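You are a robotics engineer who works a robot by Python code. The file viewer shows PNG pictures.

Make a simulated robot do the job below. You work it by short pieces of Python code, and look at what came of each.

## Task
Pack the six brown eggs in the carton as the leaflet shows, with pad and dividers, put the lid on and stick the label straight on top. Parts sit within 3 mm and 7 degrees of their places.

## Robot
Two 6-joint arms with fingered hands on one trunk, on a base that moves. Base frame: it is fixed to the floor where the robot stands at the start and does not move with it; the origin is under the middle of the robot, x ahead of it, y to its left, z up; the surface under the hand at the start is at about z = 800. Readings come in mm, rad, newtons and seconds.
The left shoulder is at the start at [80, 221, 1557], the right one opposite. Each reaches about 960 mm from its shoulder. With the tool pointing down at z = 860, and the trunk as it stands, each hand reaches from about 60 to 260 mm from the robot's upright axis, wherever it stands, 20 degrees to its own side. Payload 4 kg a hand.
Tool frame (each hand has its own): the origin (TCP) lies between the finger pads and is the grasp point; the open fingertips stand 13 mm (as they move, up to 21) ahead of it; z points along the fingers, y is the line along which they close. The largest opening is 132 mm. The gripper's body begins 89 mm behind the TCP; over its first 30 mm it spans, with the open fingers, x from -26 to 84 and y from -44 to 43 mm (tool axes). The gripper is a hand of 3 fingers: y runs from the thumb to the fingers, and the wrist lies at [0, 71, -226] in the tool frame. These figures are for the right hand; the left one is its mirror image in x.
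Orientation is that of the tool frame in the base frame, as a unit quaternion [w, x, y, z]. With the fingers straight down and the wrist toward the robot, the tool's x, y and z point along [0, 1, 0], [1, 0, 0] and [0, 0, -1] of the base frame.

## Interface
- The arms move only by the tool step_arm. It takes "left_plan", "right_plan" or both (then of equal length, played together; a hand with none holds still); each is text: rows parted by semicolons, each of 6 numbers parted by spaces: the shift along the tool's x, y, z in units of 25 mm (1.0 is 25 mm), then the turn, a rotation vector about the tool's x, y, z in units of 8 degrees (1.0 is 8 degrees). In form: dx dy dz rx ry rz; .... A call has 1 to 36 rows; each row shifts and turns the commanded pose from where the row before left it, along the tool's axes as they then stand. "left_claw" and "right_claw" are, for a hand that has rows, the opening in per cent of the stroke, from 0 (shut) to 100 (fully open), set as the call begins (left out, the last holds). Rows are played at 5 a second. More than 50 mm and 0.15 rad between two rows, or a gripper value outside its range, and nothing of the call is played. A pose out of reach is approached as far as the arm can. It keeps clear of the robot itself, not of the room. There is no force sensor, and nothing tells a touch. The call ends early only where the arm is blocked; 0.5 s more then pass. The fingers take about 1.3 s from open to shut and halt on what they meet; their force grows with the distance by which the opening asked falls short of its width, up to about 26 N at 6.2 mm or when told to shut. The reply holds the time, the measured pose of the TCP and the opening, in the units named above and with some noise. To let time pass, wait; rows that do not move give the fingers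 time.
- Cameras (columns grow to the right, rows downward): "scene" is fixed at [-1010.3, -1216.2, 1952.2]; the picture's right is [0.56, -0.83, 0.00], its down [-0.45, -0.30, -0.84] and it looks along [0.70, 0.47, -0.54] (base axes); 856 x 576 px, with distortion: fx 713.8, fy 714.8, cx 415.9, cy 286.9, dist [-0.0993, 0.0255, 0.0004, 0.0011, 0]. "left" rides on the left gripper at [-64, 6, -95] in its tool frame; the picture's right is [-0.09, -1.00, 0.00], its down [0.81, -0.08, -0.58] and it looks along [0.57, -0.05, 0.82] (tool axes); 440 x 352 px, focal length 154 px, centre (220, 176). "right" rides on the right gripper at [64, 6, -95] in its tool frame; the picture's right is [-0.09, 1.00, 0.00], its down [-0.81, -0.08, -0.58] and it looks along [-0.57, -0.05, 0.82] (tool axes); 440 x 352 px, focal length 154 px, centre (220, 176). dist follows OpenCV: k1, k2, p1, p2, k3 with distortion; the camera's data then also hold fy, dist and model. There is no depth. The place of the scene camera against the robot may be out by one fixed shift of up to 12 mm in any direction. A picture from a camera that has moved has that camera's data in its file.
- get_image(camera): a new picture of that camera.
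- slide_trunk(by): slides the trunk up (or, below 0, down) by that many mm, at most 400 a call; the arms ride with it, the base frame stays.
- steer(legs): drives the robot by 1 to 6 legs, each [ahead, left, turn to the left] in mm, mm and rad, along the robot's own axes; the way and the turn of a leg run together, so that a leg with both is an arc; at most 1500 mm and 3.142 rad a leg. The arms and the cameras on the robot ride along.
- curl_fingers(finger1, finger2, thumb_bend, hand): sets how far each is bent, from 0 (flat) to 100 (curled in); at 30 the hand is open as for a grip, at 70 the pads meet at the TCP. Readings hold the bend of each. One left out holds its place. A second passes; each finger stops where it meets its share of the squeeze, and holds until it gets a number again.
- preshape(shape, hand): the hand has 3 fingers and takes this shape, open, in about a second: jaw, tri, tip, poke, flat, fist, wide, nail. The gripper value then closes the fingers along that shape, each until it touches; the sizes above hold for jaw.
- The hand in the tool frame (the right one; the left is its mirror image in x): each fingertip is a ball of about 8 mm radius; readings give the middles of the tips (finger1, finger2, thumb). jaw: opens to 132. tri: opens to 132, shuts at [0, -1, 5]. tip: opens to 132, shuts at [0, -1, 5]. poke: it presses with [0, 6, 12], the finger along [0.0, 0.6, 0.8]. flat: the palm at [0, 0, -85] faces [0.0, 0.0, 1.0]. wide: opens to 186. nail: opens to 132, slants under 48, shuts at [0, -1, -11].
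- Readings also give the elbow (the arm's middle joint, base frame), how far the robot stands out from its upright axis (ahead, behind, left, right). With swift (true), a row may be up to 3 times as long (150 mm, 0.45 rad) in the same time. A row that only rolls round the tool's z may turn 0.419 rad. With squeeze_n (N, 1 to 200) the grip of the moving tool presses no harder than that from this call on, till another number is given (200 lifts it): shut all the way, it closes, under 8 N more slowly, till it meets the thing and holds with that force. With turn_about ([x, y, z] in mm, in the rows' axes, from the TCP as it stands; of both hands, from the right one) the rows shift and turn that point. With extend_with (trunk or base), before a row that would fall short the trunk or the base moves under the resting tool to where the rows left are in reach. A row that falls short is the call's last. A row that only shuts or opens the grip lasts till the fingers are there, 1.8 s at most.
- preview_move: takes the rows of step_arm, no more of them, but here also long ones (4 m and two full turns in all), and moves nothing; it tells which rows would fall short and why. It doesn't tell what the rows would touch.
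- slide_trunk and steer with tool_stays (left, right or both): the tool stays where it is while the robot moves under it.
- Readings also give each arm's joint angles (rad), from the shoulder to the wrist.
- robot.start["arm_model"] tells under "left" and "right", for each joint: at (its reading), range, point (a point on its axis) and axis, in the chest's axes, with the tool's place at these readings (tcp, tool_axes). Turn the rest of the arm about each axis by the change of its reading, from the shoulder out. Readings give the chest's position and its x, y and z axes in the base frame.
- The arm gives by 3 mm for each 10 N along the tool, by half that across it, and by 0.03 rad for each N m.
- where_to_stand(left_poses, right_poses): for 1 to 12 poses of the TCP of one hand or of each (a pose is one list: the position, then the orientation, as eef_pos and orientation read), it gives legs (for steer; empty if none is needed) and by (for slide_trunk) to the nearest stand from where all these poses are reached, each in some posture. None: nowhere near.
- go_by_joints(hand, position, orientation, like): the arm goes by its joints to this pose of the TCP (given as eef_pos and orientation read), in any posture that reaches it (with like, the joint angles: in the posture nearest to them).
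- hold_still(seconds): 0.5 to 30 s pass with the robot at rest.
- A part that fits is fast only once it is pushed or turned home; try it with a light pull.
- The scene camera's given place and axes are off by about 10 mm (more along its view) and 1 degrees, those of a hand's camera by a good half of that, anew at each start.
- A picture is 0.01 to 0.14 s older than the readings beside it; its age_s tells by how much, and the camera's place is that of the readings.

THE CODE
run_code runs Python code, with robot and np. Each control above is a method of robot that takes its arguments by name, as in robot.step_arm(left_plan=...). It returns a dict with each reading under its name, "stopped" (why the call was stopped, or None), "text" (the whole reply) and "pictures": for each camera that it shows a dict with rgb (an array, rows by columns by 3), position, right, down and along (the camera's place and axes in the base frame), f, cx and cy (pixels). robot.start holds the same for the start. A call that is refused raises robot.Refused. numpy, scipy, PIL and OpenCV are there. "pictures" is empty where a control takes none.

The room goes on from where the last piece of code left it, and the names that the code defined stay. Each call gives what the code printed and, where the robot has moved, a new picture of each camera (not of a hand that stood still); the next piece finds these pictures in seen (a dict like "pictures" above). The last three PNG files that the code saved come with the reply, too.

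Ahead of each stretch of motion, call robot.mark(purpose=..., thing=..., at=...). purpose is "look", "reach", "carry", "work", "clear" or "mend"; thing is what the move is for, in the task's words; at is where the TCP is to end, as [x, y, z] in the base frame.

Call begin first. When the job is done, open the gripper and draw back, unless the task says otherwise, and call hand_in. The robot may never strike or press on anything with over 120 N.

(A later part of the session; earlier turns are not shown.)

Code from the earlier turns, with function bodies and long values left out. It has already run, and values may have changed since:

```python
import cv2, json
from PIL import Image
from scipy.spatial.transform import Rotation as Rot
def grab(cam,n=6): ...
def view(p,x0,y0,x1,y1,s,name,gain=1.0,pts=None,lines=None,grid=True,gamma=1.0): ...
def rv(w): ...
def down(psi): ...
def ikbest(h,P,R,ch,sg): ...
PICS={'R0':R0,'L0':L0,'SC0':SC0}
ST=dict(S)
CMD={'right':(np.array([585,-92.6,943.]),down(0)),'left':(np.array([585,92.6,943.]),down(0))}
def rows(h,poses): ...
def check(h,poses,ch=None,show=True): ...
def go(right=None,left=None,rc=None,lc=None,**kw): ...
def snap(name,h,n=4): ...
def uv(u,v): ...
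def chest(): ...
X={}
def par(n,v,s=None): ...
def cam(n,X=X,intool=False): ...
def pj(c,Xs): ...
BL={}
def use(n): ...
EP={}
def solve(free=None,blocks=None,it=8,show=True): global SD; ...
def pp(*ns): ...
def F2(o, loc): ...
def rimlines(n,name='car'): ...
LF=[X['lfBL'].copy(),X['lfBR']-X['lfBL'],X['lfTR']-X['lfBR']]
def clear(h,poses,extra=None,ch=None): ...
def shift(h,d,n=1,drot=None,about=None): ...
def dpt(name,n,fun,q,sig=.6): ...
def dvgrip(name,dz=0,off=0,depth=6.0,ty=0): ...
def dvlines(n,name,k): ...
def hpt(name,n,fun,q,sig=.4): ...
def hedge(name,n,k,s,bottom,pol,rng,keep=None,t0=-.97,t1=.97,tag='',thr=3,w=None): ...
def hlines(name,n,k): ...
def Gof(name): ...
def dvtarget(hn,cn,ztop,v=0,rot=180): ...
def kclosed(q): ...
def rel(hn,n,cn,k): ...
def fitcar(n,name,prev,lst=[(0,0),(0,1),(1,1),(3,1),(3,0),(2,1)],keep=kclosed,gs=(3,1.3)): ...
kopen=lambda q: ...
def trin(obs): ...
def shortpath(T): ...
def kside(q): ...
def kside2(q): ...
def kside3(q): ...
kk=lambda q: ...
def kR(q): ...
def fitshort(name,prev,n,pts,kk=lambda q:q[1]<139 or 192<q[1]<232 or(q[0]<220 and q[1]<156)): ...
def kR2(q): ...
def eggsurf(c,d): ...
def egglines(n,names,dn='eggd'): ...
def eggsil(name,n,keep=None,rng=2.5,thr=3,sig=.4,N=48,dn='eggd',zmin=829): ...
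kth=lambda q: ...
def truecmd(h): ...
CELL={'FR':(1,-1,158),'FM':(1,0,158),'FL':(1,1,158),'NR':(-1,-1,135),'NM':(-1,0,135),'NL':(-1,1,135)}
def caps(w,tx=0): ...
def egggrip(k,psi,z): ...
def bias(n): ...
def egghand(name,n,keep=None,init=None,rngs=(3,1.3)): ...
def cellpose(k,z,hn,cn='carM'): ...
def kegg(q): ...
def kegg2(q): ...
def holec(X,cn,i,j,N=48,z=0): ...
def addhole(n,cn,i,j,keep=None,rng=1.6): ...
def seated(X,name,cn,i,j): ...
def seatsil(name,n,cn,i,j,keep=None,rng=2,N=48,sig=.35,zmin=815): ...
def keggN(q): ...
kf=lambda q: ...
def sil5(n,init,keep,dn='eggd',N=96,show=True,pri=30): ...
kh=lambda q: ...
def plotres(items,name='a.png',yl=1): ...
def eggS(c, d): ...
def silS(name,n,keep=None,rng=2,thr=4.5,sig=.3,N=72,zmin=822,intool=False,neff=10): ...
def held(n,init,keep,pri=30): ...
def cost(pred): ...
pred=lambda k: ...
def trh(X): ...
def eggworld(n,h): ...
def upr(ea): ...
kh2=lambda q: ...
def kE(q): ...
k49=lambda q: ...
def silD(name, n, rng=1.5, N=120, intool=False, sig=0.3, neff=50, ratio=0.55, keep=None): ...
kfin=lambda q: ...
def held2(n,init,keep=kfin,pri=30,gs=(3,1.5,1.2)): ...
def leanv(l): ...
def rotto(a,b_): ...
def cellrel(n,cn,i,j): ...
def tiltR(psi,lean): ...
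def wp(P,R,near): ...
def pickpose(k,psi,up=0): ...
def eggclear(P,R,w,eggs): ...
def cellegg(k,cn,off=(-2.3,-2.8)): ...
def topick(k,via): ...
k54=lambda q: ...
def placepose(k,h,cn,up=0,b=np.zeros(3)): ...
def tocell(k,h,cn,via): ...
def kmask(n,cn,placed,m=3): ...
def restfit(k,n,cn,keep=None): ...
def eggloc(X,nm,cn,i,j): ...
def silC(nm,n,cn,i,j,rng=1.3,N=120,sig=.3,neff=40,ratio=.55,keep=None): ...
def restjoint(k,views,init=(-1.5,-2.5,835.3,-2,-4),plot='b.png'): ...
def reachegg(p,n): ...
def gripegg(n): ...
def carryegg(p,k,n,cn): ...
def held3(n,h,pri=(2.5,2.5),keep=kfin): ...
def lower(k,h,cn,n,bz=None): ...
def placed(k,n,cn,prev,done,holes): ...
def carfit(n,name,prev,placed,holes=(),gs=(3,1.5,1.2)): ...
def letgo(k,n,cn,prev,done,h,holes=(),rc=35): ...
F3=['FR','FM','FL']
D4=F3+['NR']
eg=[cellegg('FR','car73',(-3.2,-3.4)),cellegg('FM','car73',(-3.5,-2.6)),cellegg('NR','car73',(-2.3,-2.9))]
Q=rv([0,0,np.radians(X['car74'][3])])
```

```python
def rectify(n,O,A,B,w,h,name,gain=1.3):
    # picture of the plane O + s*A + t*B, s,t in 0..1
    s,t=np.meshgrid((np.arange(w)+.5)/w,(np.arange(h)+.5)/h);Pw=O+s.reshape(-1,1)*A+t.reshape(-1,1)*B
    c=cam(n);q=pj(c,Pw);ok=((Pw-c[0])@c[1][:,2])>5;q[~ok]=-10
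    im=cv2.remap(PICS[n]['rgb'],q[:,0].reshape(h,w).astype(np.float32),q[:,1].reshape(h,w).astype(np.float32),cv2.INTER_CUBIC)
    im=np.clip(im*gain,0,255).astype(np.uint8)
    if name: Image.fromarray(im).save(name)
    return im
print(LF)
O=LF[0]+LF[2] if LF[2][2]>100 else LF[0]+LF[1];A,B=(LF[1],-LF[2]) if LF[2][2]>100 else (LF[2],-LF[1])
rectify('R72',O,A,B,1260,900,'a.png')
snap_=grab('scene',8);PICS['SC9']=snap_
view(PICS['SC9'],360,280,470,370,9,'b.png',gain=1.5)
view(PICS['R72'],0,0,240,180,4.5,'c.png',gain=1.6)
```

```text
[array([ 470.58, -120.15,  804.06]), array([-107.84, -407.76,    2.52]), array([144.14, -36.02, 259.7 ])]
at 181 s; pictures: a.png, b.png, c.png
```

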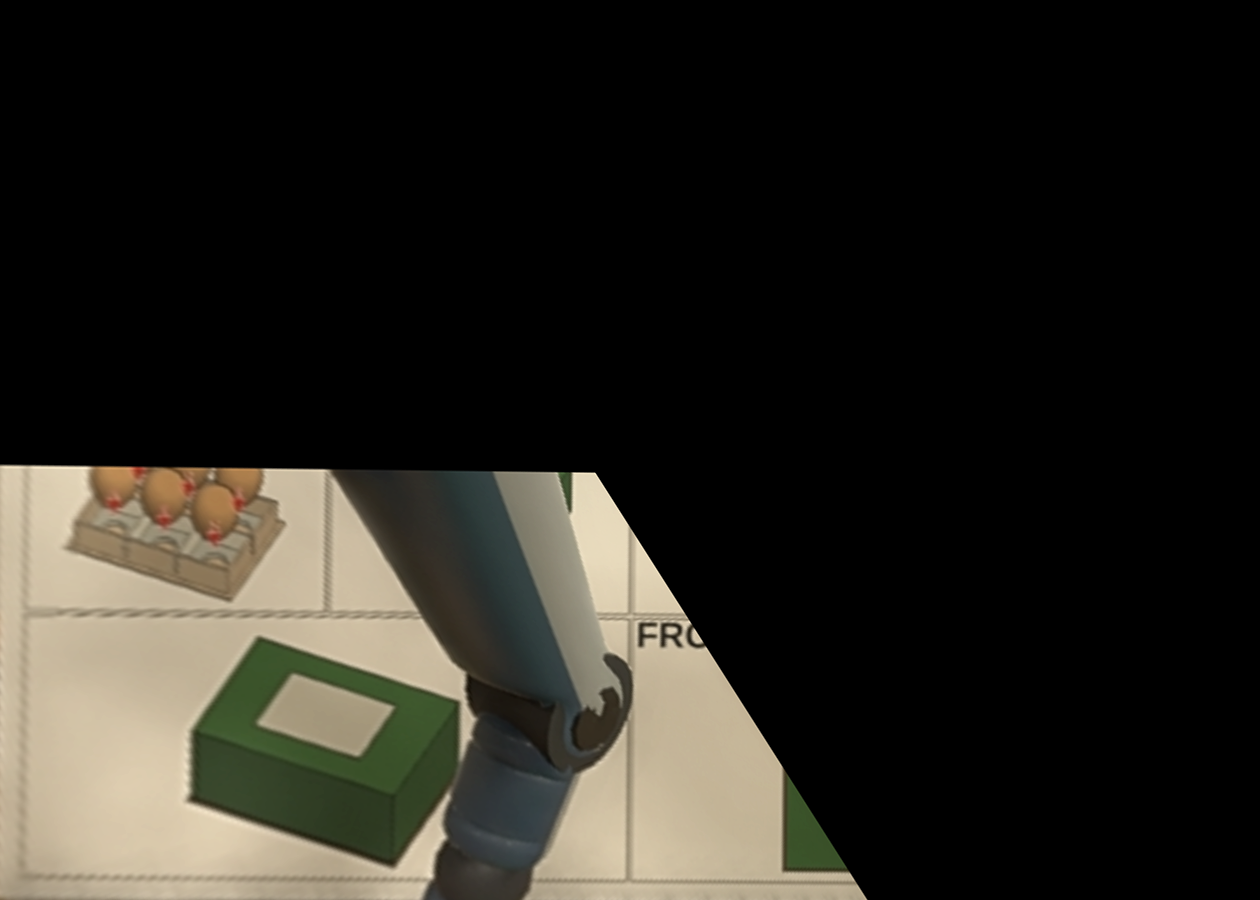

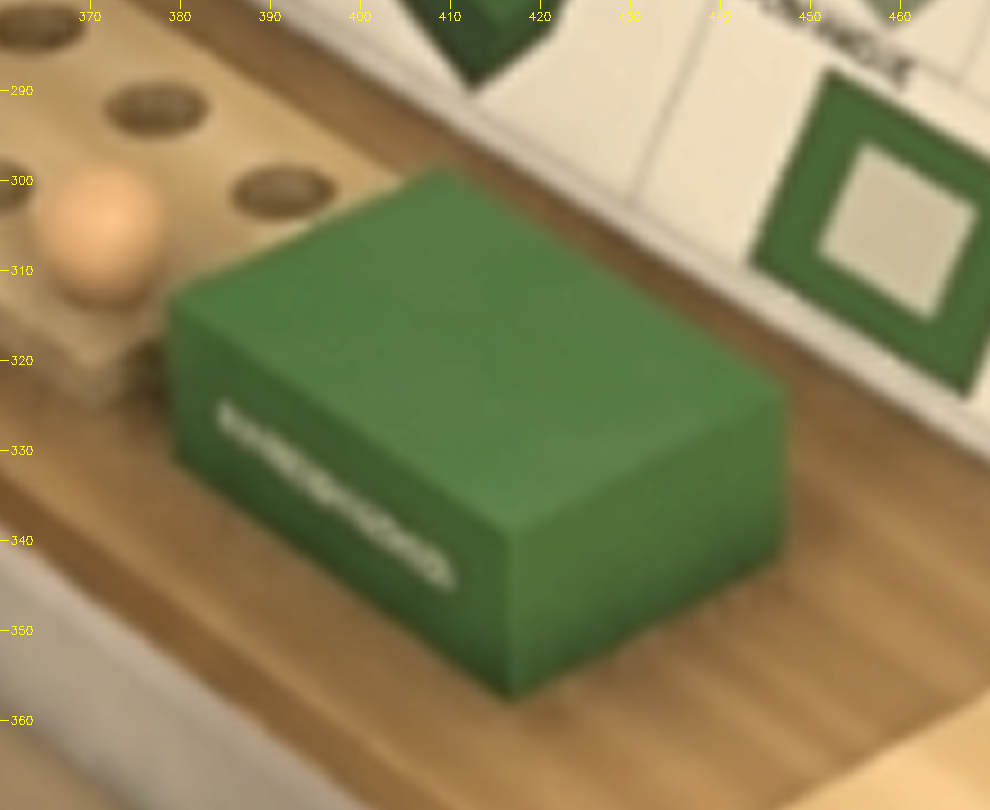

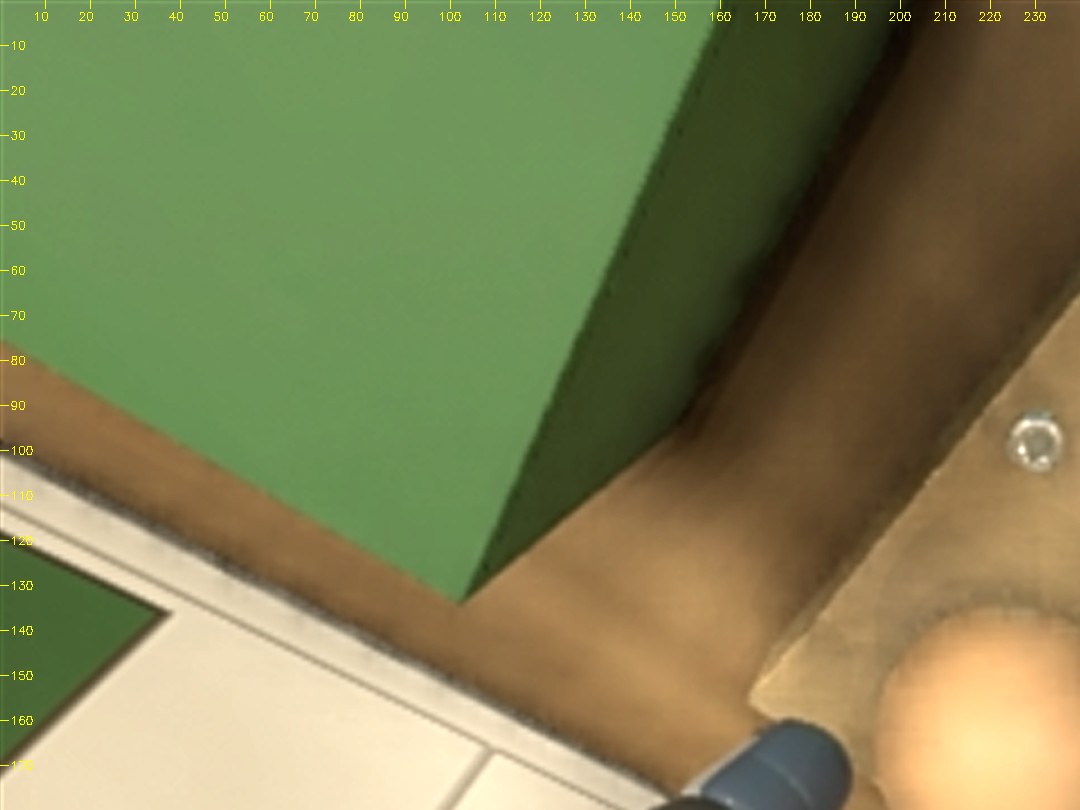

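```python
par('lid',[270,-365,865,-15]);par('lidd',[54,78,65])
def lidc(X,sx,sy,top,name='lid'): 
    d=X['lidd'];return F2(X[name],[sx*d[0],sy*d[1],0 if top else -d[2]])[0]
obs=[('SC9',-1,1,1,(378.5,313)),('SC9',1,1,1,(408.7,298)),('SC9',1,-1,1,(447.3,323.5)),('SC9',-1,-1,1,(416.7,339)),('SC9',-1,1,0,(379,331)),('SC9',-1,-1,0,(416.7,358)),('SC9',1,-1,0,(447,341.5)),('R72',1,1,1,(102.5,134)),('R72',1,1,0,(152,94))]
BL['lidpts']=(['lid','lidd'],lambda X:np.concatenate([(pj(cam(n,X),lidc(X,a,b,t)[None])[0]-q)/.7 for n,a,b,t,q in obs]))
BL['lidz']=(['lid','lidd'],lambda X:np.array([(X['lid'][2]-X['lidd'][2]-800)/.3]))
solve(['lid','lidd']);pp('lid','lidd')
def lidseg(X,e,name='lid',N=30,t0=.05,t1=.95):
    a,b=lidc(X,*e[0],name),lidc(X,*e[1],name);return a+np.linspace(t0,t1,N)[:,None]*(b-a)
CS=[(-1,-1),(1,-1),(1,1),(-1,1)]
EDG=[((*CS[i],t),(*CS[(i+1)%4],t)) for t in(1,0) for i in range(4)]+[((*c,1),(*c,0)) for c in CS]
def lidlines(n,name='lid'):
    L=[]
    for e in EDG:
        c=cam(n);s=lidseg(X,e,name,30,0,1);s=s[(s-c[0])@c[1][:,2]>8]
        if len(s)>1:
            q=pj(c,s);q=q[(np.abs(q-[300,200])<900).all(1)]
            if len(q)>1: L.append(q)
    return L
view(PICS['SC9'],360,280,470,370,9,'b.png',gain=1.5,lines=lidlines('SC9'))
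view(PICS['R72'],0,0,240,180,4,'c.png',gain=1.6,lines=lidlines('R72'))
view(PICS['R1'],0,0,440,352,2.5,'a.png',gain=1.3,lines=lidlines('R1'))
```

```text
rms 0.4 {}
lid [ 270.23 -364.06  864.07  -15.21] +- [0.74 0.57 0.68 0.56]
lidd [52.81 78.01 64.04] +- [0.76 0.84 0.7 ]
at 181 s; pictures: b.png, c.png, a.png
```

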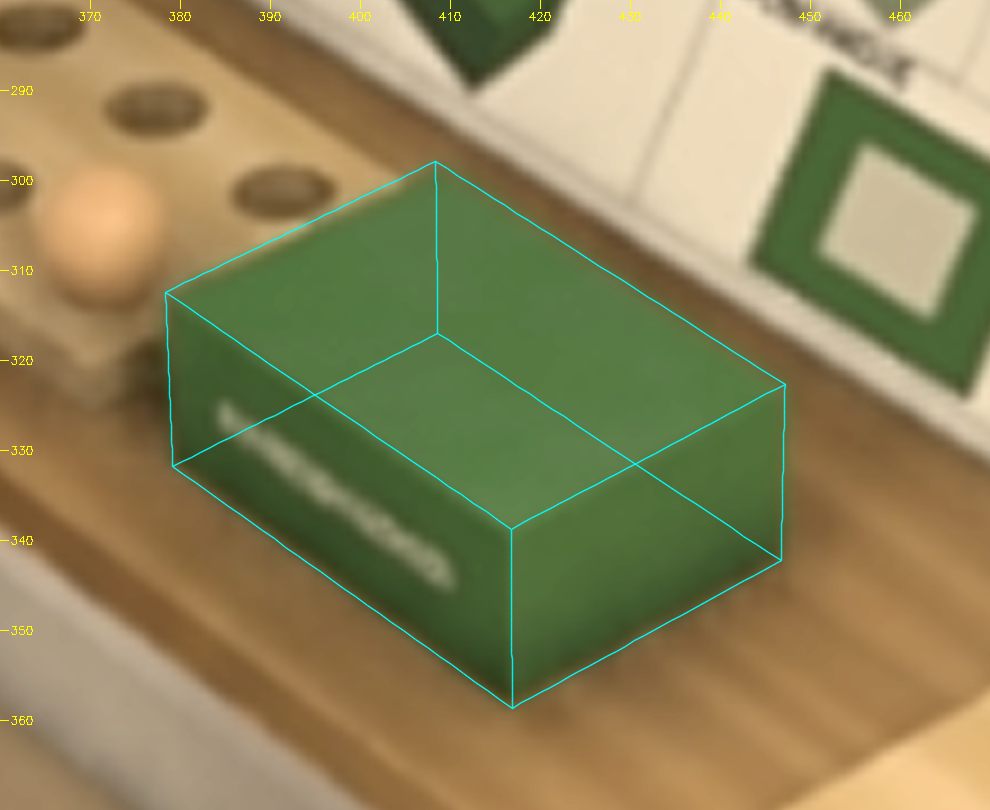

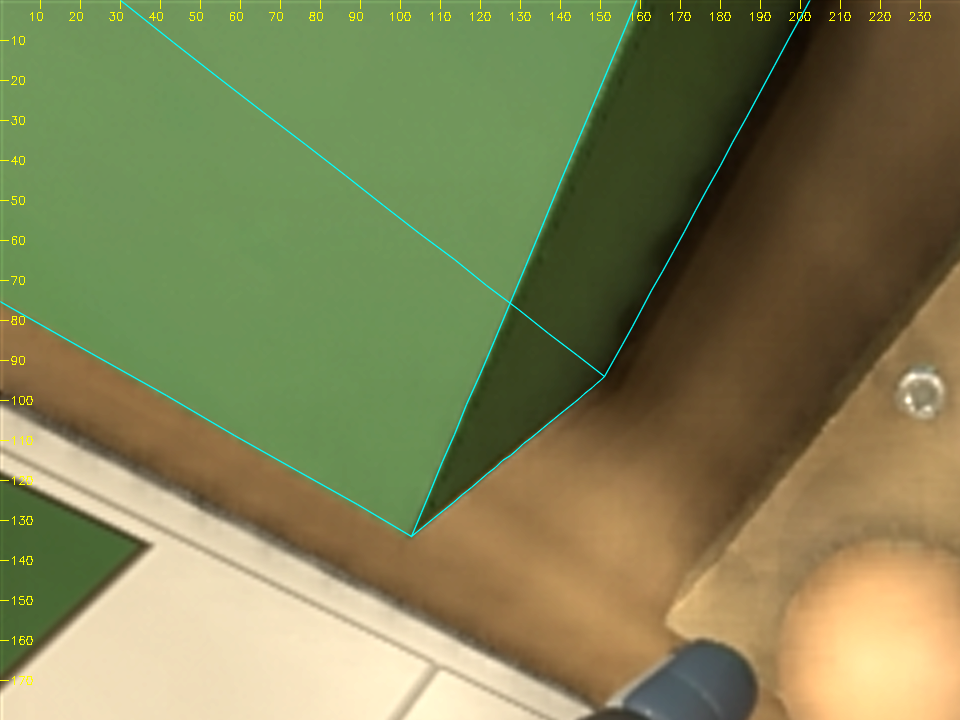

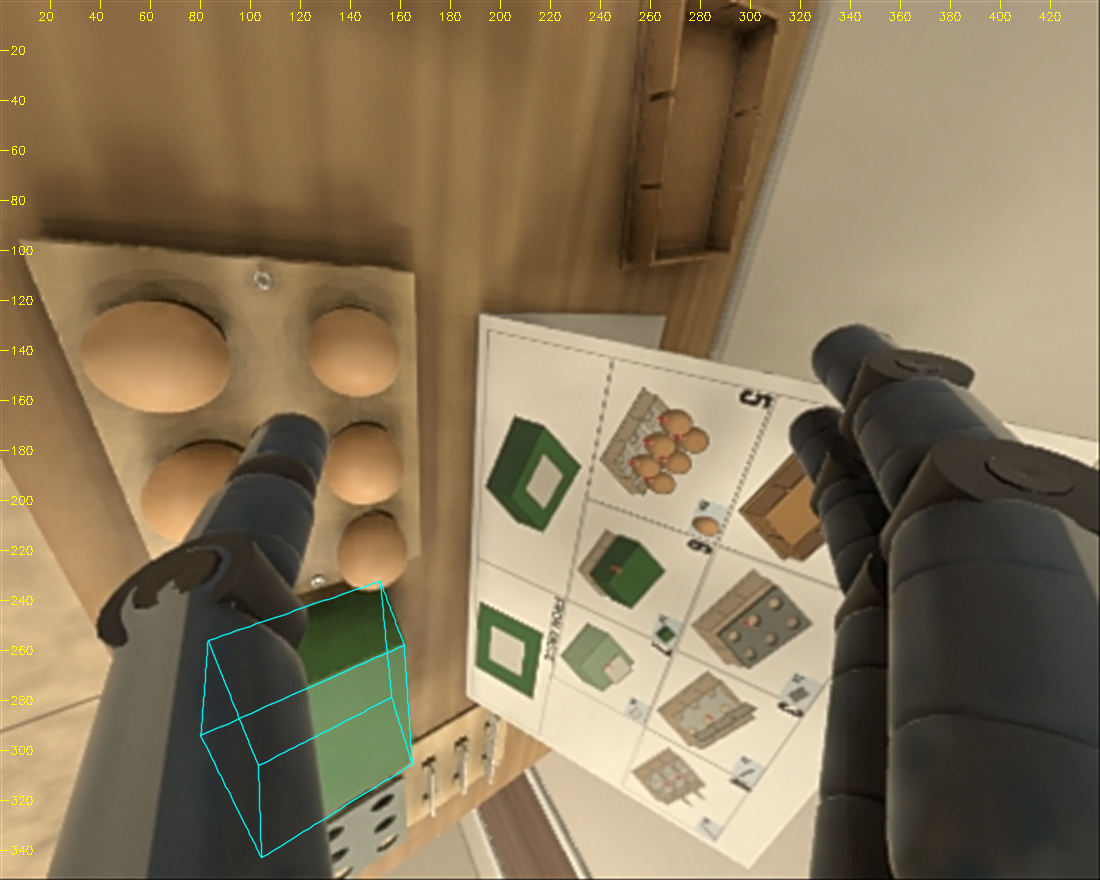

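```python
use('R68');use('R72')
for g in(3,1.5):
    silS('eN2w','R68',rng=g);silS('eN2w','R72',rng=g);solve(['eN2w'],show=False)
pp('eN2w')
X['eN2w'][:2]=(X['eN2w'][:2]+X['eN1w'][:2]+X['eF2w'][:2]-X['eF1w'][:2])/2;print(X['eN2w'])
p=topick('eN2',[uv(570,130)+[905,126,0,0],uv(480,75)+[908,127,0,0],uv(400,-25)+[905,128,0,0]])
print(len(p),np.round([q[0] for q in p]).tolist());clear('right',p);check('right',p)
t=robot.preview_move(right_plan=rows('right',p))['text'];print(t)
def reachegg(p,n,rc=None):
    robot.mark(purpose='reach',thing='egg',at=p[-1][0].tolist())
    r=go(right=p,rc=rc)
    snap(n,'right',8);use(n)
    nm='h'+n;par(nm,[0,0,-11,-1,0],[10,10,.6,2,2])
    for g in(4,2,1.2):
        a=silS(nm,n,rng=g,N=96,intool=True,neff=60,sig=.3);solve([nm],show=False)
    print(X[nm],SD[nm],len(a[0]),eggworld(n,X[nm]),bias(n))
    view(PICS[n],160,100,300,230,7,'a.png',gain=1.2,pts=EP[nm+'S@'+n])
```

```text
eN2w [ 283.28 -217.97  838.46    0.07   -6.32] +- [0.04 0.04 0.07 0.91 1.05]
[ 283.04 -218.6   838.46    0.07   -6.32]
17 [[639.0, -47.0, 859.0], [639.0, -47.0, 883.0], [630.0, -35.0, 897.0], [594.0, -17.0, 904.0], [553.0, -20.0, 907.0], [513.0, -34.0, 908.0], [476.0, -51.0, 908.0], [441.0, -73.0, 907.0], [409.0, -100.0, 906.0], [378.0, -127.0, 905.0], [346.0, -154.0, 903.0], [316.0, -182.0, 900.0], [287.0, -211.0, 896.0], [277.0, -222.0, 895.0], [279.0, -221.0, 875.0], [281.0, -220.0, 857.0], [282.0, -219.0, 849.0]]
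leaflet gap [33, 32, 48, 76, 64, 44, 40, 53, 73, 93, 112, 131, 149, 155, 143, 133, 129] wall gap 81.0
right 17 0.61/5 0.55/5 0.48/5 0.39/5 0.33/5 0.28/5 0.25/5 0.24/5 0.24/5 0.24/5 0.26/5 0.29/5 0.29/5 0.27/5 0.31/1 0.33/1 0.34/1 [-1.53 -0.73  0.    1.99 -0.63 -1.63 -0.83]
every row is in reach
right fingertips at the last pose, as now bent (base frame): [[255.0, -204.0, 842.0], [274.0, -188.0, 845.0], [301.0, -243.0, 846.0]]
at 181 s; pictures: scene
```

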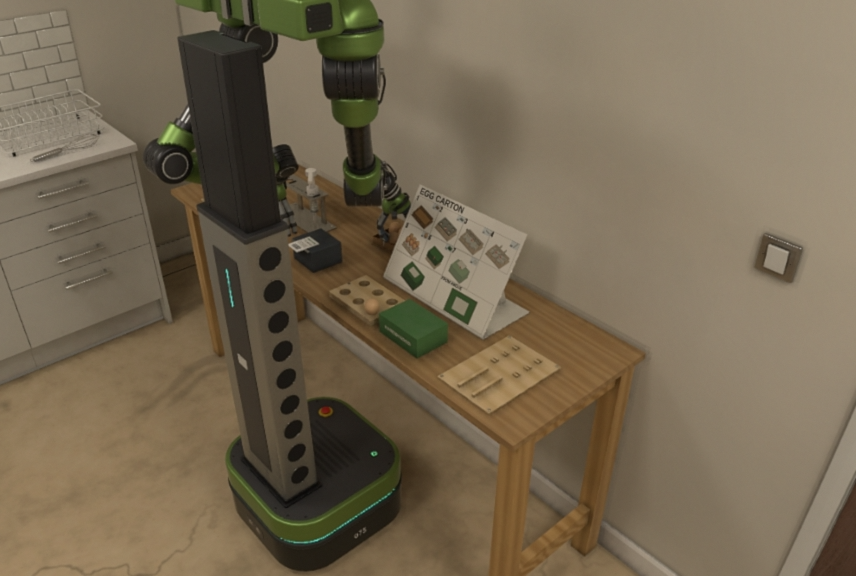

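```python
p=p[:-4]+[(q+Rr@[-.8,.3,.4],Rr) for q,Rr in p[-4:]]
reachegg(p,'R76',rc=35)
```

```text
right t 185.7 meas [ 281.8 -218.8  849.2] [127.93   1.15  -6.88] | meas-cmd [-0.65 -0.18  0.12] [0.12 0.09 0.  ] | w 46.5 bend [56.0, 56.0, 56.0] q [-1.557, -0.728, 0.0, 1.99, -0.623, -1.646, -0.812] chest [169.6, -32.2, 1518.0] stopped None
[  0.13  -0.43 -11.87  -0.89   0.44] [0.05 0.15 0.2  1.03 0.98] 83 (array([ 283.54, -217.57,  837.44]), array([-0.12, -0.06,  0.99])) [-0.44 -0.02  0.08]
at 186 s; pictures: scene, right, a.png
```

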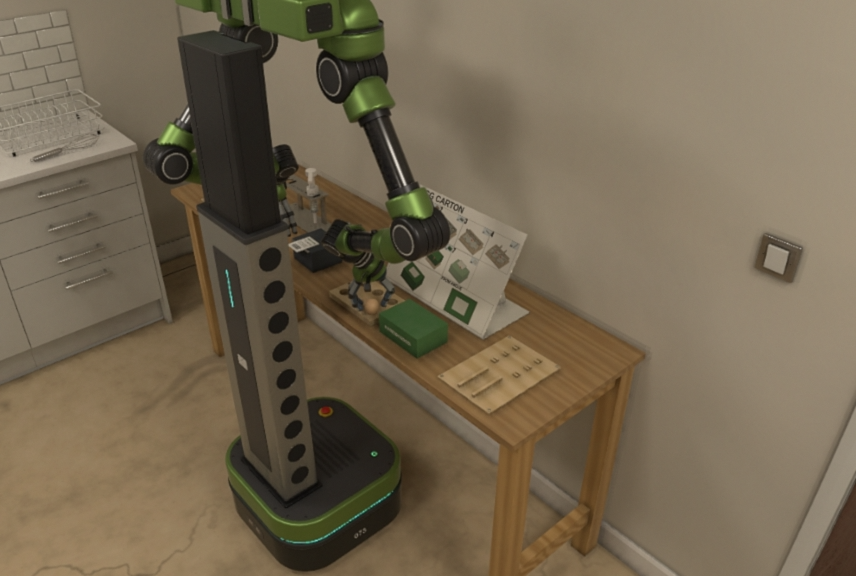

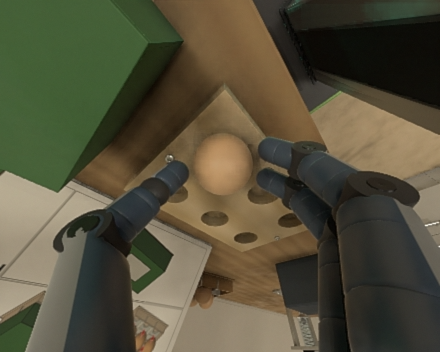

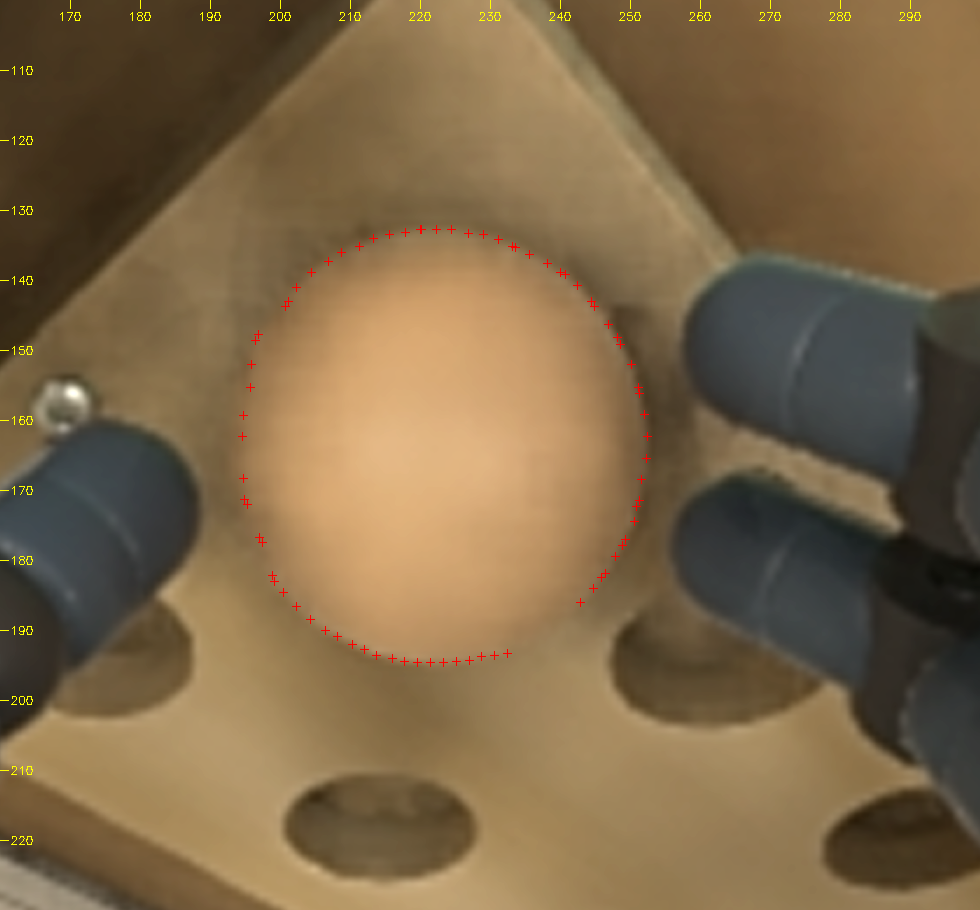

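```python
r=go(right=[CMD['right']],rc=0,squeeze_n=6);print(ST['right_fingertips'])
OFF=np.array([-1.7,-2.0]);X['hB']=np.array([1,.2,-11.2,-.5,2.1])
p=tocell('NL',X['hB'],'car73',[uv(400,-25)+[916,128,0,0],uv(480,85)+[917,128,0,0],uv(575,150)+[915,127,0,0]])
print(len(p),np.round([q[0] for q in p]).tolist());clear('right',p+[placepose('NL',X['hB'],'car73')]);check('right',p)
t=robot.preview_move(right_plan=rows('right',p))['text'];print(t)
if 'every row is in reach' in t and ST['right_gripper_width']>29: carryegg(p,'NL','R77','car73')
```

```text
right t 186.9 meas [ 281.9 -219.   849.2] [127.93   1.15  -6.88] | meas-cmd [-0.55 -0.38  0.12] [0.12 0.09 0.  ] | w 32.7 bend [60.0, 60.0, 60.0] q [-1.555, -0.73, 0.0, 1.99, -0.623, -1.646, -0.812] chest [169.6, -32.3, 1518.0] stopped None
[[12.5, 24.0, 5.2], [-11.7, 24.8, 4.8], [0.5, -25.2, 4.4]]
15 [[281.0, -219.0, 859.0], [279.0, -220.0, 881.0], [285.0, -217.0, 900.0], [313.0, -193.0, 912.0], [342.0, -164.0, 914.0], [370.0, -134.0, 916.0], [400.0, -107.0, 916.0], [429.0, -79.0, 917.0], [461.0, -53.0, 917.0], [496.0, -32.0, 917.0], [532.0, -14.0, 917.0], [571.0, -0.0, 916.0], [611.0, 2.0, 914.0], [645.0, 2.0, 903.0], [645.0, 2.0, 888.0]]
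leaflet gap [134, 146, 151, 138, 121, 103, 85, 66, 52, 51, 67, 90, 90, 83, 82, 81] wall gap 87.0
right 15 0.33/1 0.30/5 0.29/5 0.30/5 0.26/5 0.22/5 0.21/5 0.21/5 0.22/5 0.25/5 0.29/5 0.33/5 0.40/5 0.49/5 0.53/5 [-0.9   0.41  0.    1.05 -0.66 -1.48 -1.47]
every row is in reach
right fingertips at the last pose, as now bent (base frame): [[621.0, 15.0, 884.0], [641.0, 29.0, 885.0], [660.0, -18.0, 884.0]]
right t 191.1 meas [646.3   0.7 890.8] [125.67  -2.23  -1.68] | meas-cmd [ 1.16 -1.32  2.35] [-0.02  0.09 -0.13] | w 32.4 bend [60.0, 60.0, 60.0] q [-0.901, 0.398, 0.0, 1.086, -0.663, -1.492, -1.484] chest [170.6, -29.8, 1517.8] stopped None
at 191 s; pictures: scene, right, a.png
```

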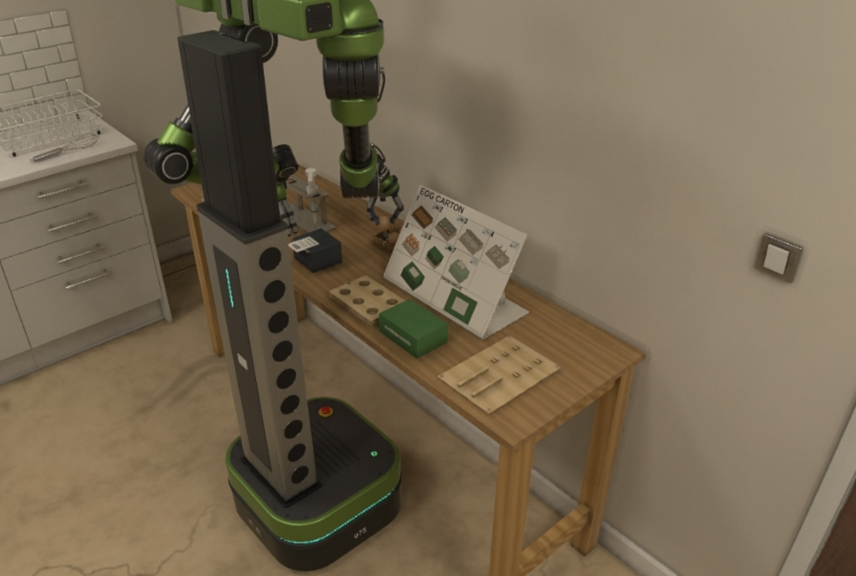

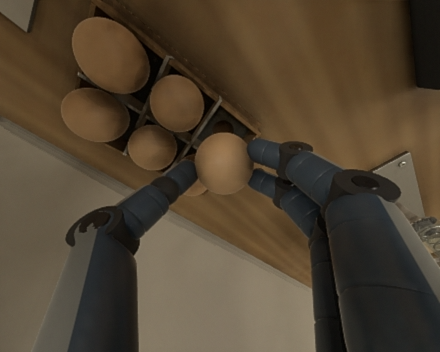

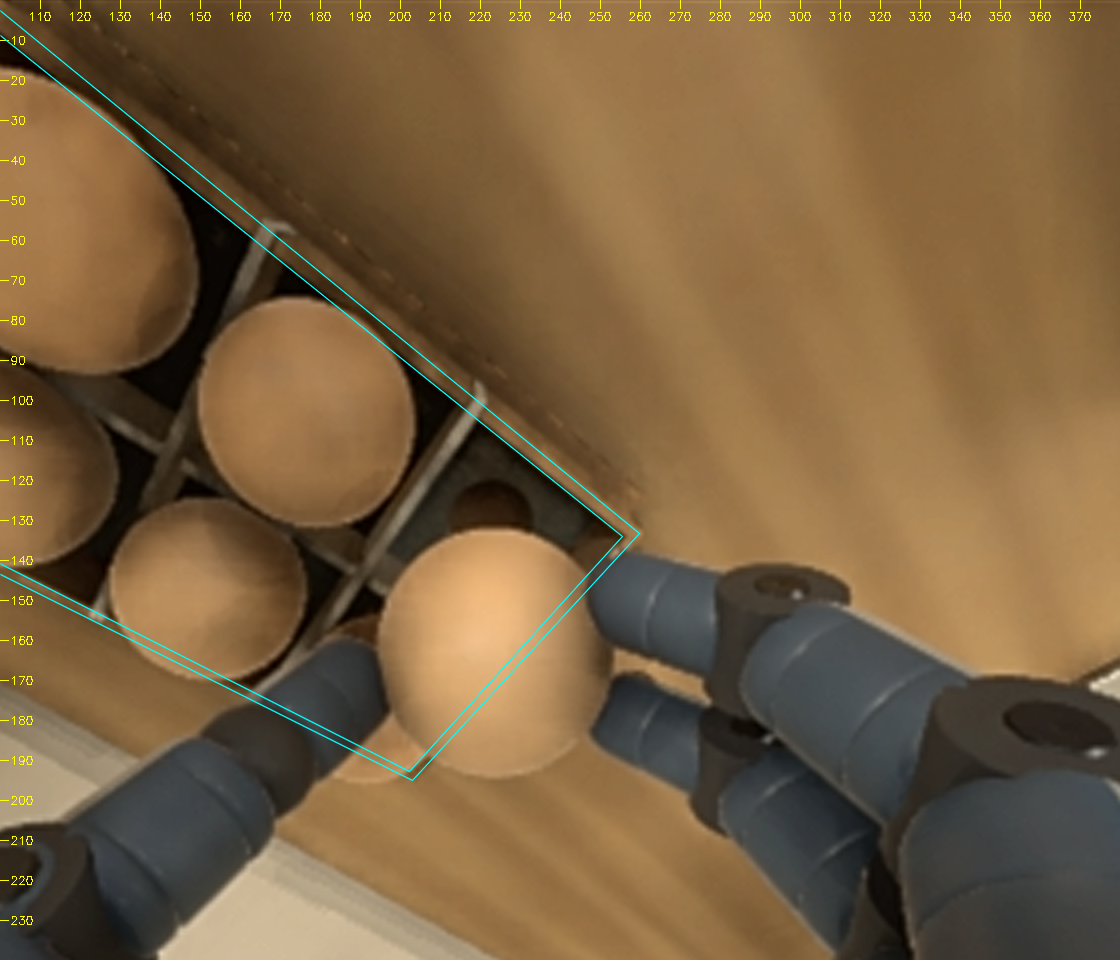

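```python
D5=D4+['NM']
carfit('R77','car77','car73',D5,[(-1,1)])
plotres([held3('R77',X['hB'],pri=(1.5,1.5))],'b.png');cellrel('R77','car77',-1,1)
for k in('NM','FM','NR','FR'): restfit(k,'R77','car77')
view(PICS['R77'],50,0,290,220,4.5,'a.png',gain=1.5,lines=rimlines('R77','car77')+[pj(cam('R77'),eggS(cellegg('FL','car77',(-1.4,-4)),X['eggD']))[::7][:0]],pts=np.vstack([v for k,v in EP.items() if 'R77' in k]))
for fl in((-1.4,-4),(2.5,-4),(-3.4,-4)):
    eg=[cellegg('FM','car77',(-3.5,-2.6)),cellegg('FL','car77',fl),cellegg('NM','car77',(-2.8,-2.3))]
    for th in(129,131,133):
        CELL['NL']=(-1,1,th);P,R=placepose('NL',X['hR77'],'car77');print(fl,th,[[float(round(eggclear(P,R,w,[e]),1)) for e in eg] for w in(34,43)])
```

```text
rms 0.57 {}
car77 [664.3  -45.   829.26  -6.87] +- [0.55 0.55 0.05 0.1 ]
R77 [  0.84   0.25 -11.39  -0.79   1.79] [0.07 0.17 0.24 1.05 0.93] 55 0.22
egg in cell [  0.12  -4.19 879.3 ] lean [-1.52 -1.95] bias [ 1.19 -1.22  2.17]
NM rests at [ -2.74  -2.41 835.71] lean [-1.9  -5.37] +- [2.36 2.3 ] 100
FM rests at [ -2.59  -3.28 835.38] lean [-7.95  1.59] +- [ 7.55 11.21] 23
NR rests at [ -2.53  -3.73 835.04] lean [ 0.78 -0.51] +- [2.24 1.57] 60
FR rests at [ -3.83  -3.1  835.49] lean [-10.14  -7.88] +- [12.32 11.24] 11
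(-1.4, -4) 129 [[7.1, 7.3, 3.9], [3.6, 6.8, 2.7]]
(-1.4, -4) 131 [[7.0, 6.4, 4.7], [3.4, 5.8, 3.7]]
(-1.4, -4) 133 [[6.9, 5.6, 5.6], [3.4, 4.7, 4.8]]
(2.5, -4) 129 [[7.1, 10.7, 3.9], [3.6, 10.0, 2.7]]
(2.5, -4) 131 [[7.0, 9.8, 4.7], [3.4, 9.0, 3.7]]
(2.5, -4) 133 [[6.9, 9.0, 5.6], [3.4, 7.9, 4.8]]
(-3.4, -4) 129 [[7.1, 5.6, 3.9], [3.6, 5.3, 2.7]]
(-3.4, -4) 131 [[7.0, 4.7, 4.7], [3.4, 4.2, 3.7]]
(-3.4, -4) 133 [[6.9, 3.9, 5.6], [3.4, 3.2, 4.8]]
at 191 s; pictures: b.png, a.png
```

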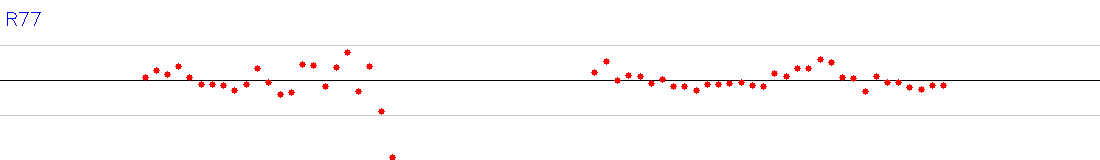

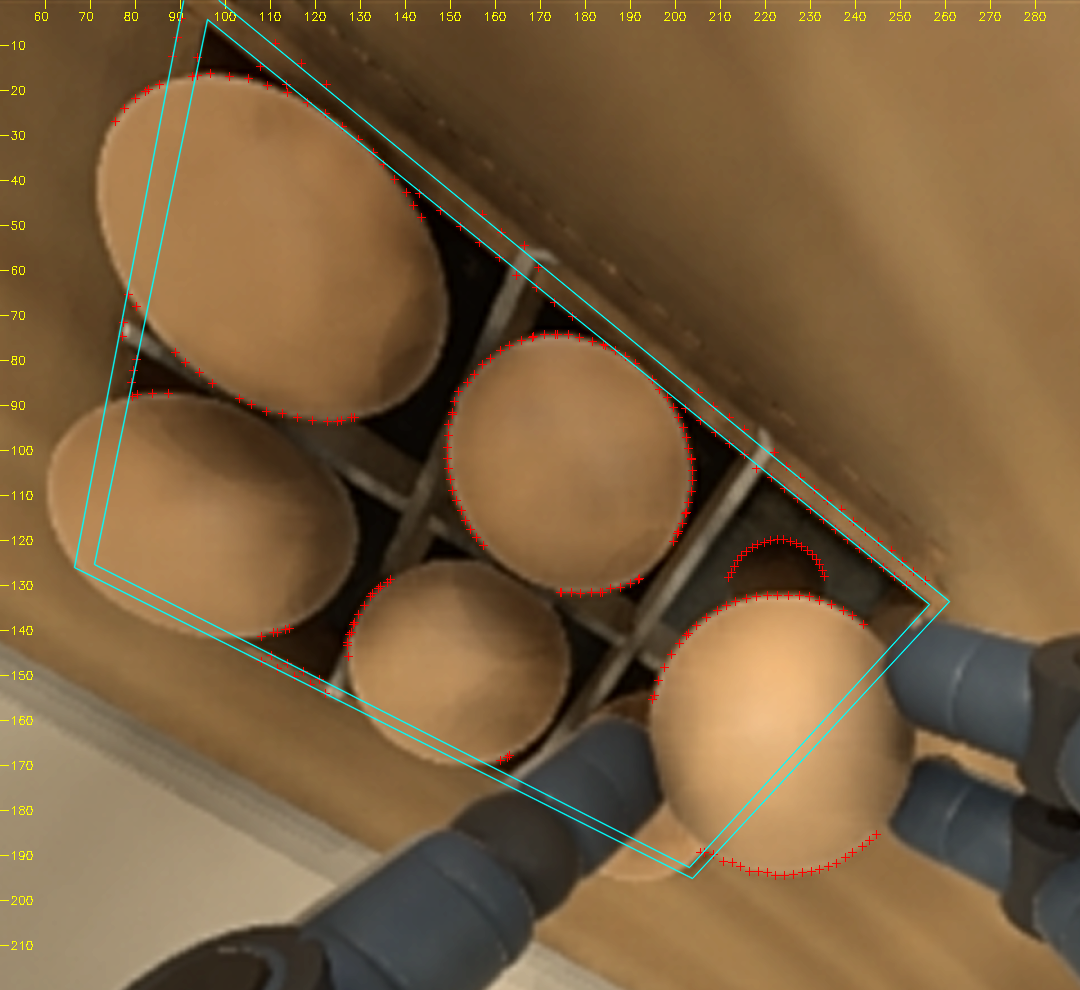

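```python
CELL['NL']=(-1,1,132);X['hB']=np.array([.85,.3,-11.4,-.6,1.9]);OFF=np.array([-1.7,-2.1])
b=bias('R77')*[.75,.75,0]+[0,0,1.0]
r=go(right=[placepose('NL',X['hB'],'car77',u,b) for u in(30,16,6,1,-.2)])
placed('NL','R78','car78','car77',D5,[])
```

```text
right t 192.4 meas [644.7   4.6 846.8] [125.3   -2.16  -1.53] | meas-cmd [0.8  0.55 1.33] [0.04 0.19 0.08] | w 32.4 bend [60.0, 60.0, 60.0] q [-0.909, 0.449, 0.0, 0.873, -0.675, -1.377, -1.368] chest [170.7, -29.8, 1517.9] stopped None
rms 0.99 {}
car78 [664.51 -45.16 829.27  -6.94] +- [0.54 0.55 0.05 0.15]
R78 [  0.72   0.38 -11.04   0.15   3.64] [0.06 0.16 0.22 0.95 0.83] 61 0.16
egg in cell [ -2.37  -0.96 835.92] lean [-2.03  0.16] bias [0.66 0.32 1.43]
at 192 s; pictures: scene, right, b.png, a.png
```

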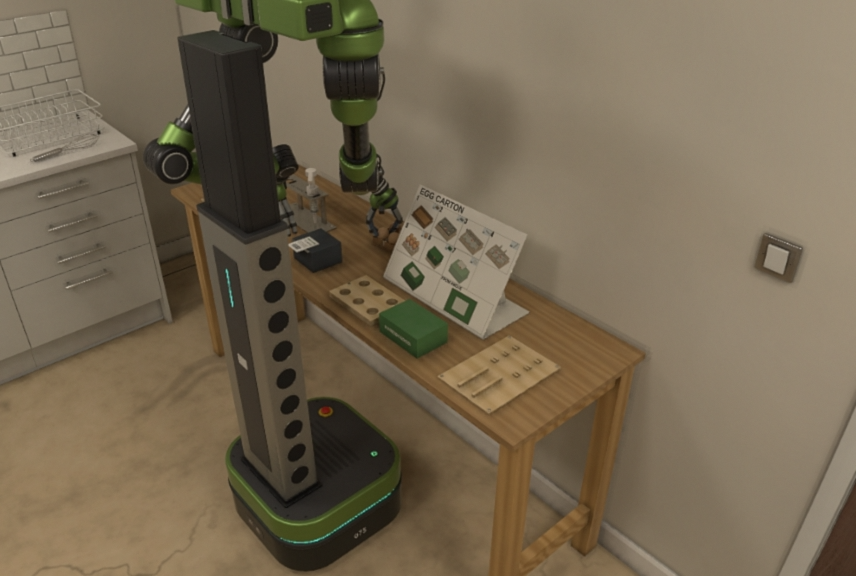

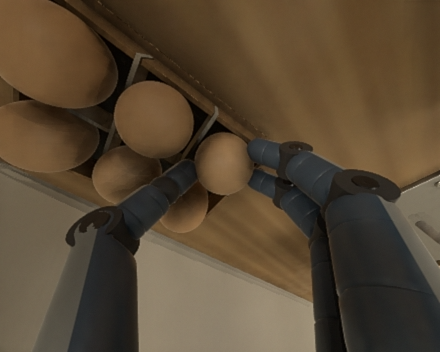

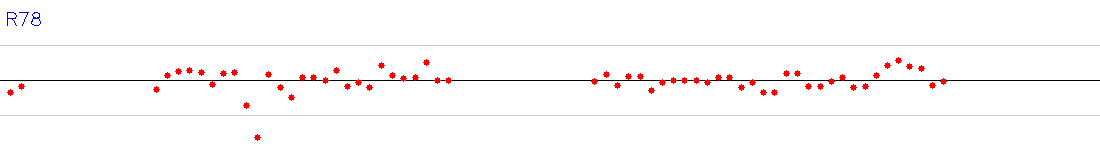

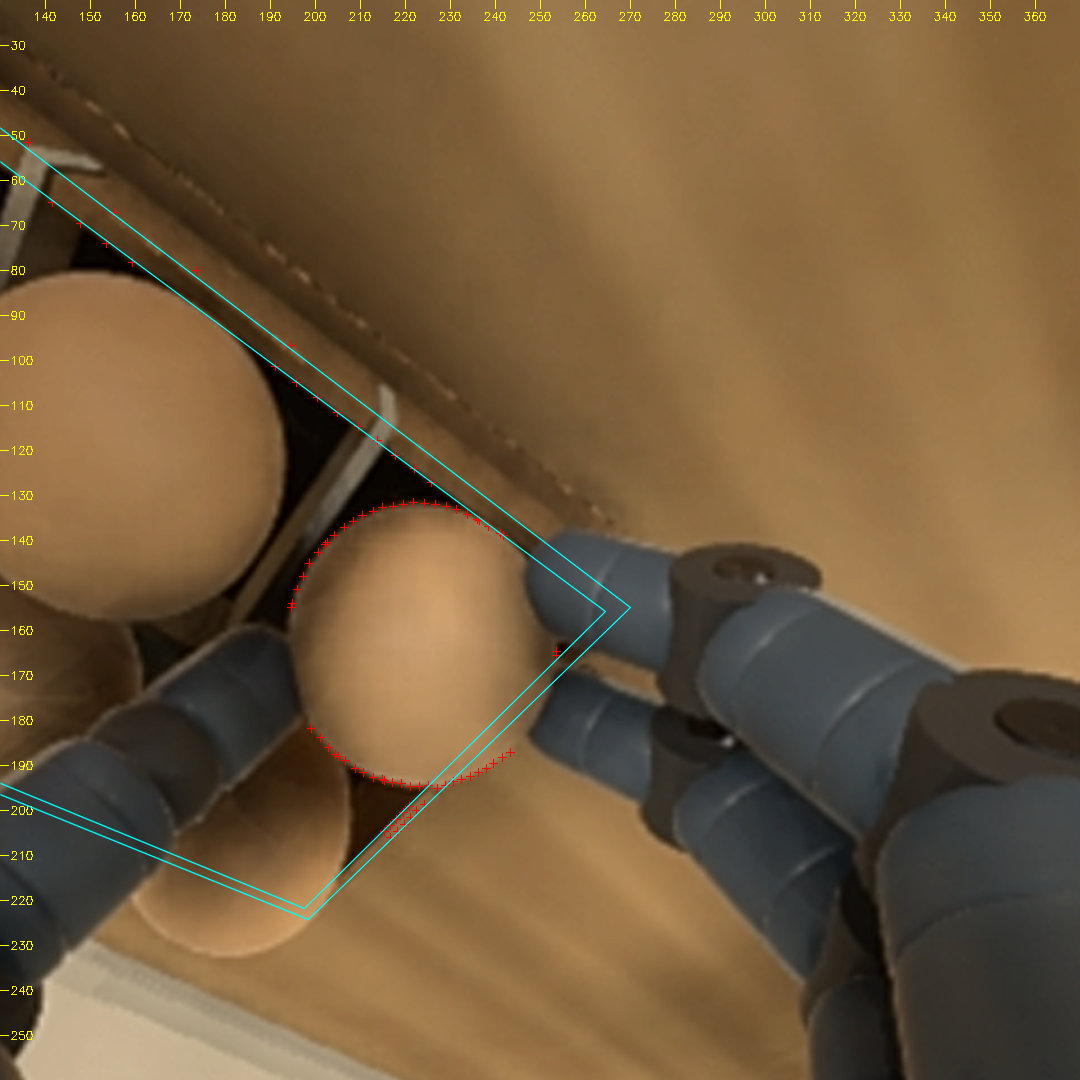

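```python
Q=rv([0,0,np.radians(X['car78'][3])]);ec,ea=eggworld('R78',X['hR78'])
r=go(right=shift('right',Q@[.2,-1.6,-.2],1,drot=Q@[1.4,0,0],about=ec-bias('R78')))
letgo('NL','R79','car79','car78',D5,X['hB'],rc=33)
```

```text
right t 192.9 meas [643.4   2.2 846. ] [125.38  -3.04  -2.54] | meas-cmd [-0.47  0.03  0.76] [-0.05  0.05  0.11] | w 31.9 bend [61.0, 61.0, 60.0] q [-0.901, 0.428, 0.0, 0.909, -0.661, -1.367, -1.377] chest [170.4, -30.1, 1517.9] stopped None
right t 194.1 meas [644.    2.8 845.7] [125.38  -3.04  -2.54] | meas-cmd [0.13 0.63 0.46] [-0.05  0.05  0.11] | w 42.4 bend [57.0, 57.0, 57.0] q [-0.901, 0.428, 0.0, 0.908, -0.661, -1.365, -1.375] chest [170.7, -29.9, 1517.8] stopped None
rms 0.75 {}
car79 [664.55 -45.48 829.27  -6.57] +- [0.54 0.55 0.05 0.16]
egg in cell [ -2.09  -3.02 835.48] lean [-2.55 -3.  ] bias [ 0.28 -0.07  0.64]
at 194 s; pictures: scene, right, a.png
```

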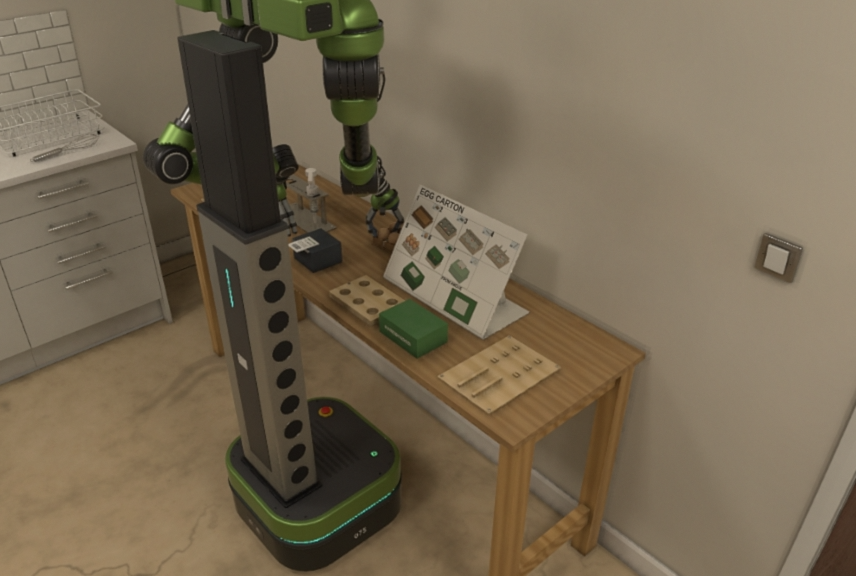

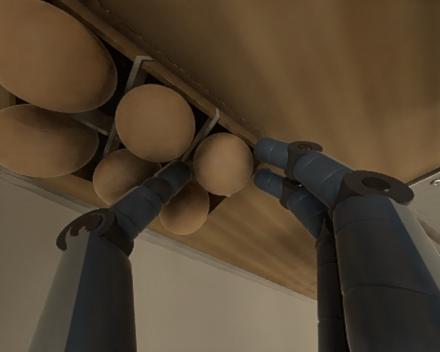

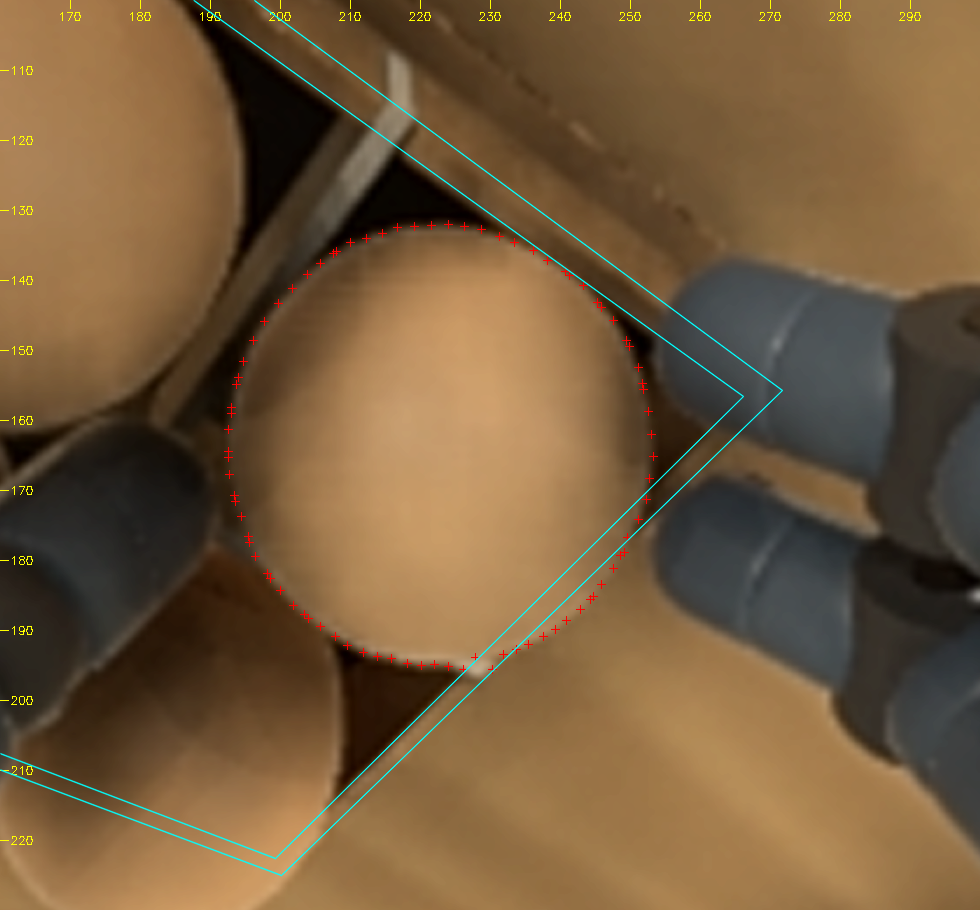

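```python
for k in [k for k in BL if ('S@' in k and k[0] in 'hr') or 'C@' in k]: BL.pop(k)
view(PICS['R76'],0,0,220,200,5,'a.png',gain=1.8,lines=lidlines('R76'))
ch=chest();print(ch)
for dz in(0,40,80,120):
    c2=np.array(ch,float);c2[2]+=dz;o=[]
    for nm,P,psi in(('lid',[262,-362,850],75),('lidup',[262,-362,915],75),('mid',uv(380,-100)+[915],80),('mid2',uv(440,100)+[915],90),('mid3',uv(540,150)+[915],88),('over',[657,-44,915],83.2),('seat',[657,-44,852],83.2)):
        q,m=ikbest('right',P,down(psi),c2,1);o.append(f'{nm} {m:.2f}')
    print(dz,o)
P=np.array([262,-362,850.]);print(robot.where_to_stand(right_poses=[list(P)+list(np.roll(Rot.from_matrix(down(75)).as_quat(),1))]))
```

```text
[170.7, -29.9, 1517.8, np.float64(-0.2554811027838237)]
0 ['lid 0.43', 'lidup 0.35', 'mid -0.12', 'mid2 -0.16', 'mid3 -0.03', 'over 0.12', 'seat 0.09']
40 ['lid 0.48', 'lidup 0.41', 'mid -0.02', 'mid2 -0.06', 'mid3 0.09', 'over 0.25', 'seat -9.00']
80 ['lid 0.53', 'lidup 0.45', 'mid 0.08', 'mid2 0.05', 'mid3 0.22', 'over -0.24', 'seat -9.00']
120 ['lid 0.60', 'lidup 0.50', 'mid 0.18', 'mid2 0.17', 'mid3 0.07', 'over -9.00', 'seat -9.00']
{'stopped': None, 'text': 'legs: []\nby: 0.0', 'legs': [], 'by': 0.0, 'pictures': {}}
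at 194 s; pictures: scene, a.png
```

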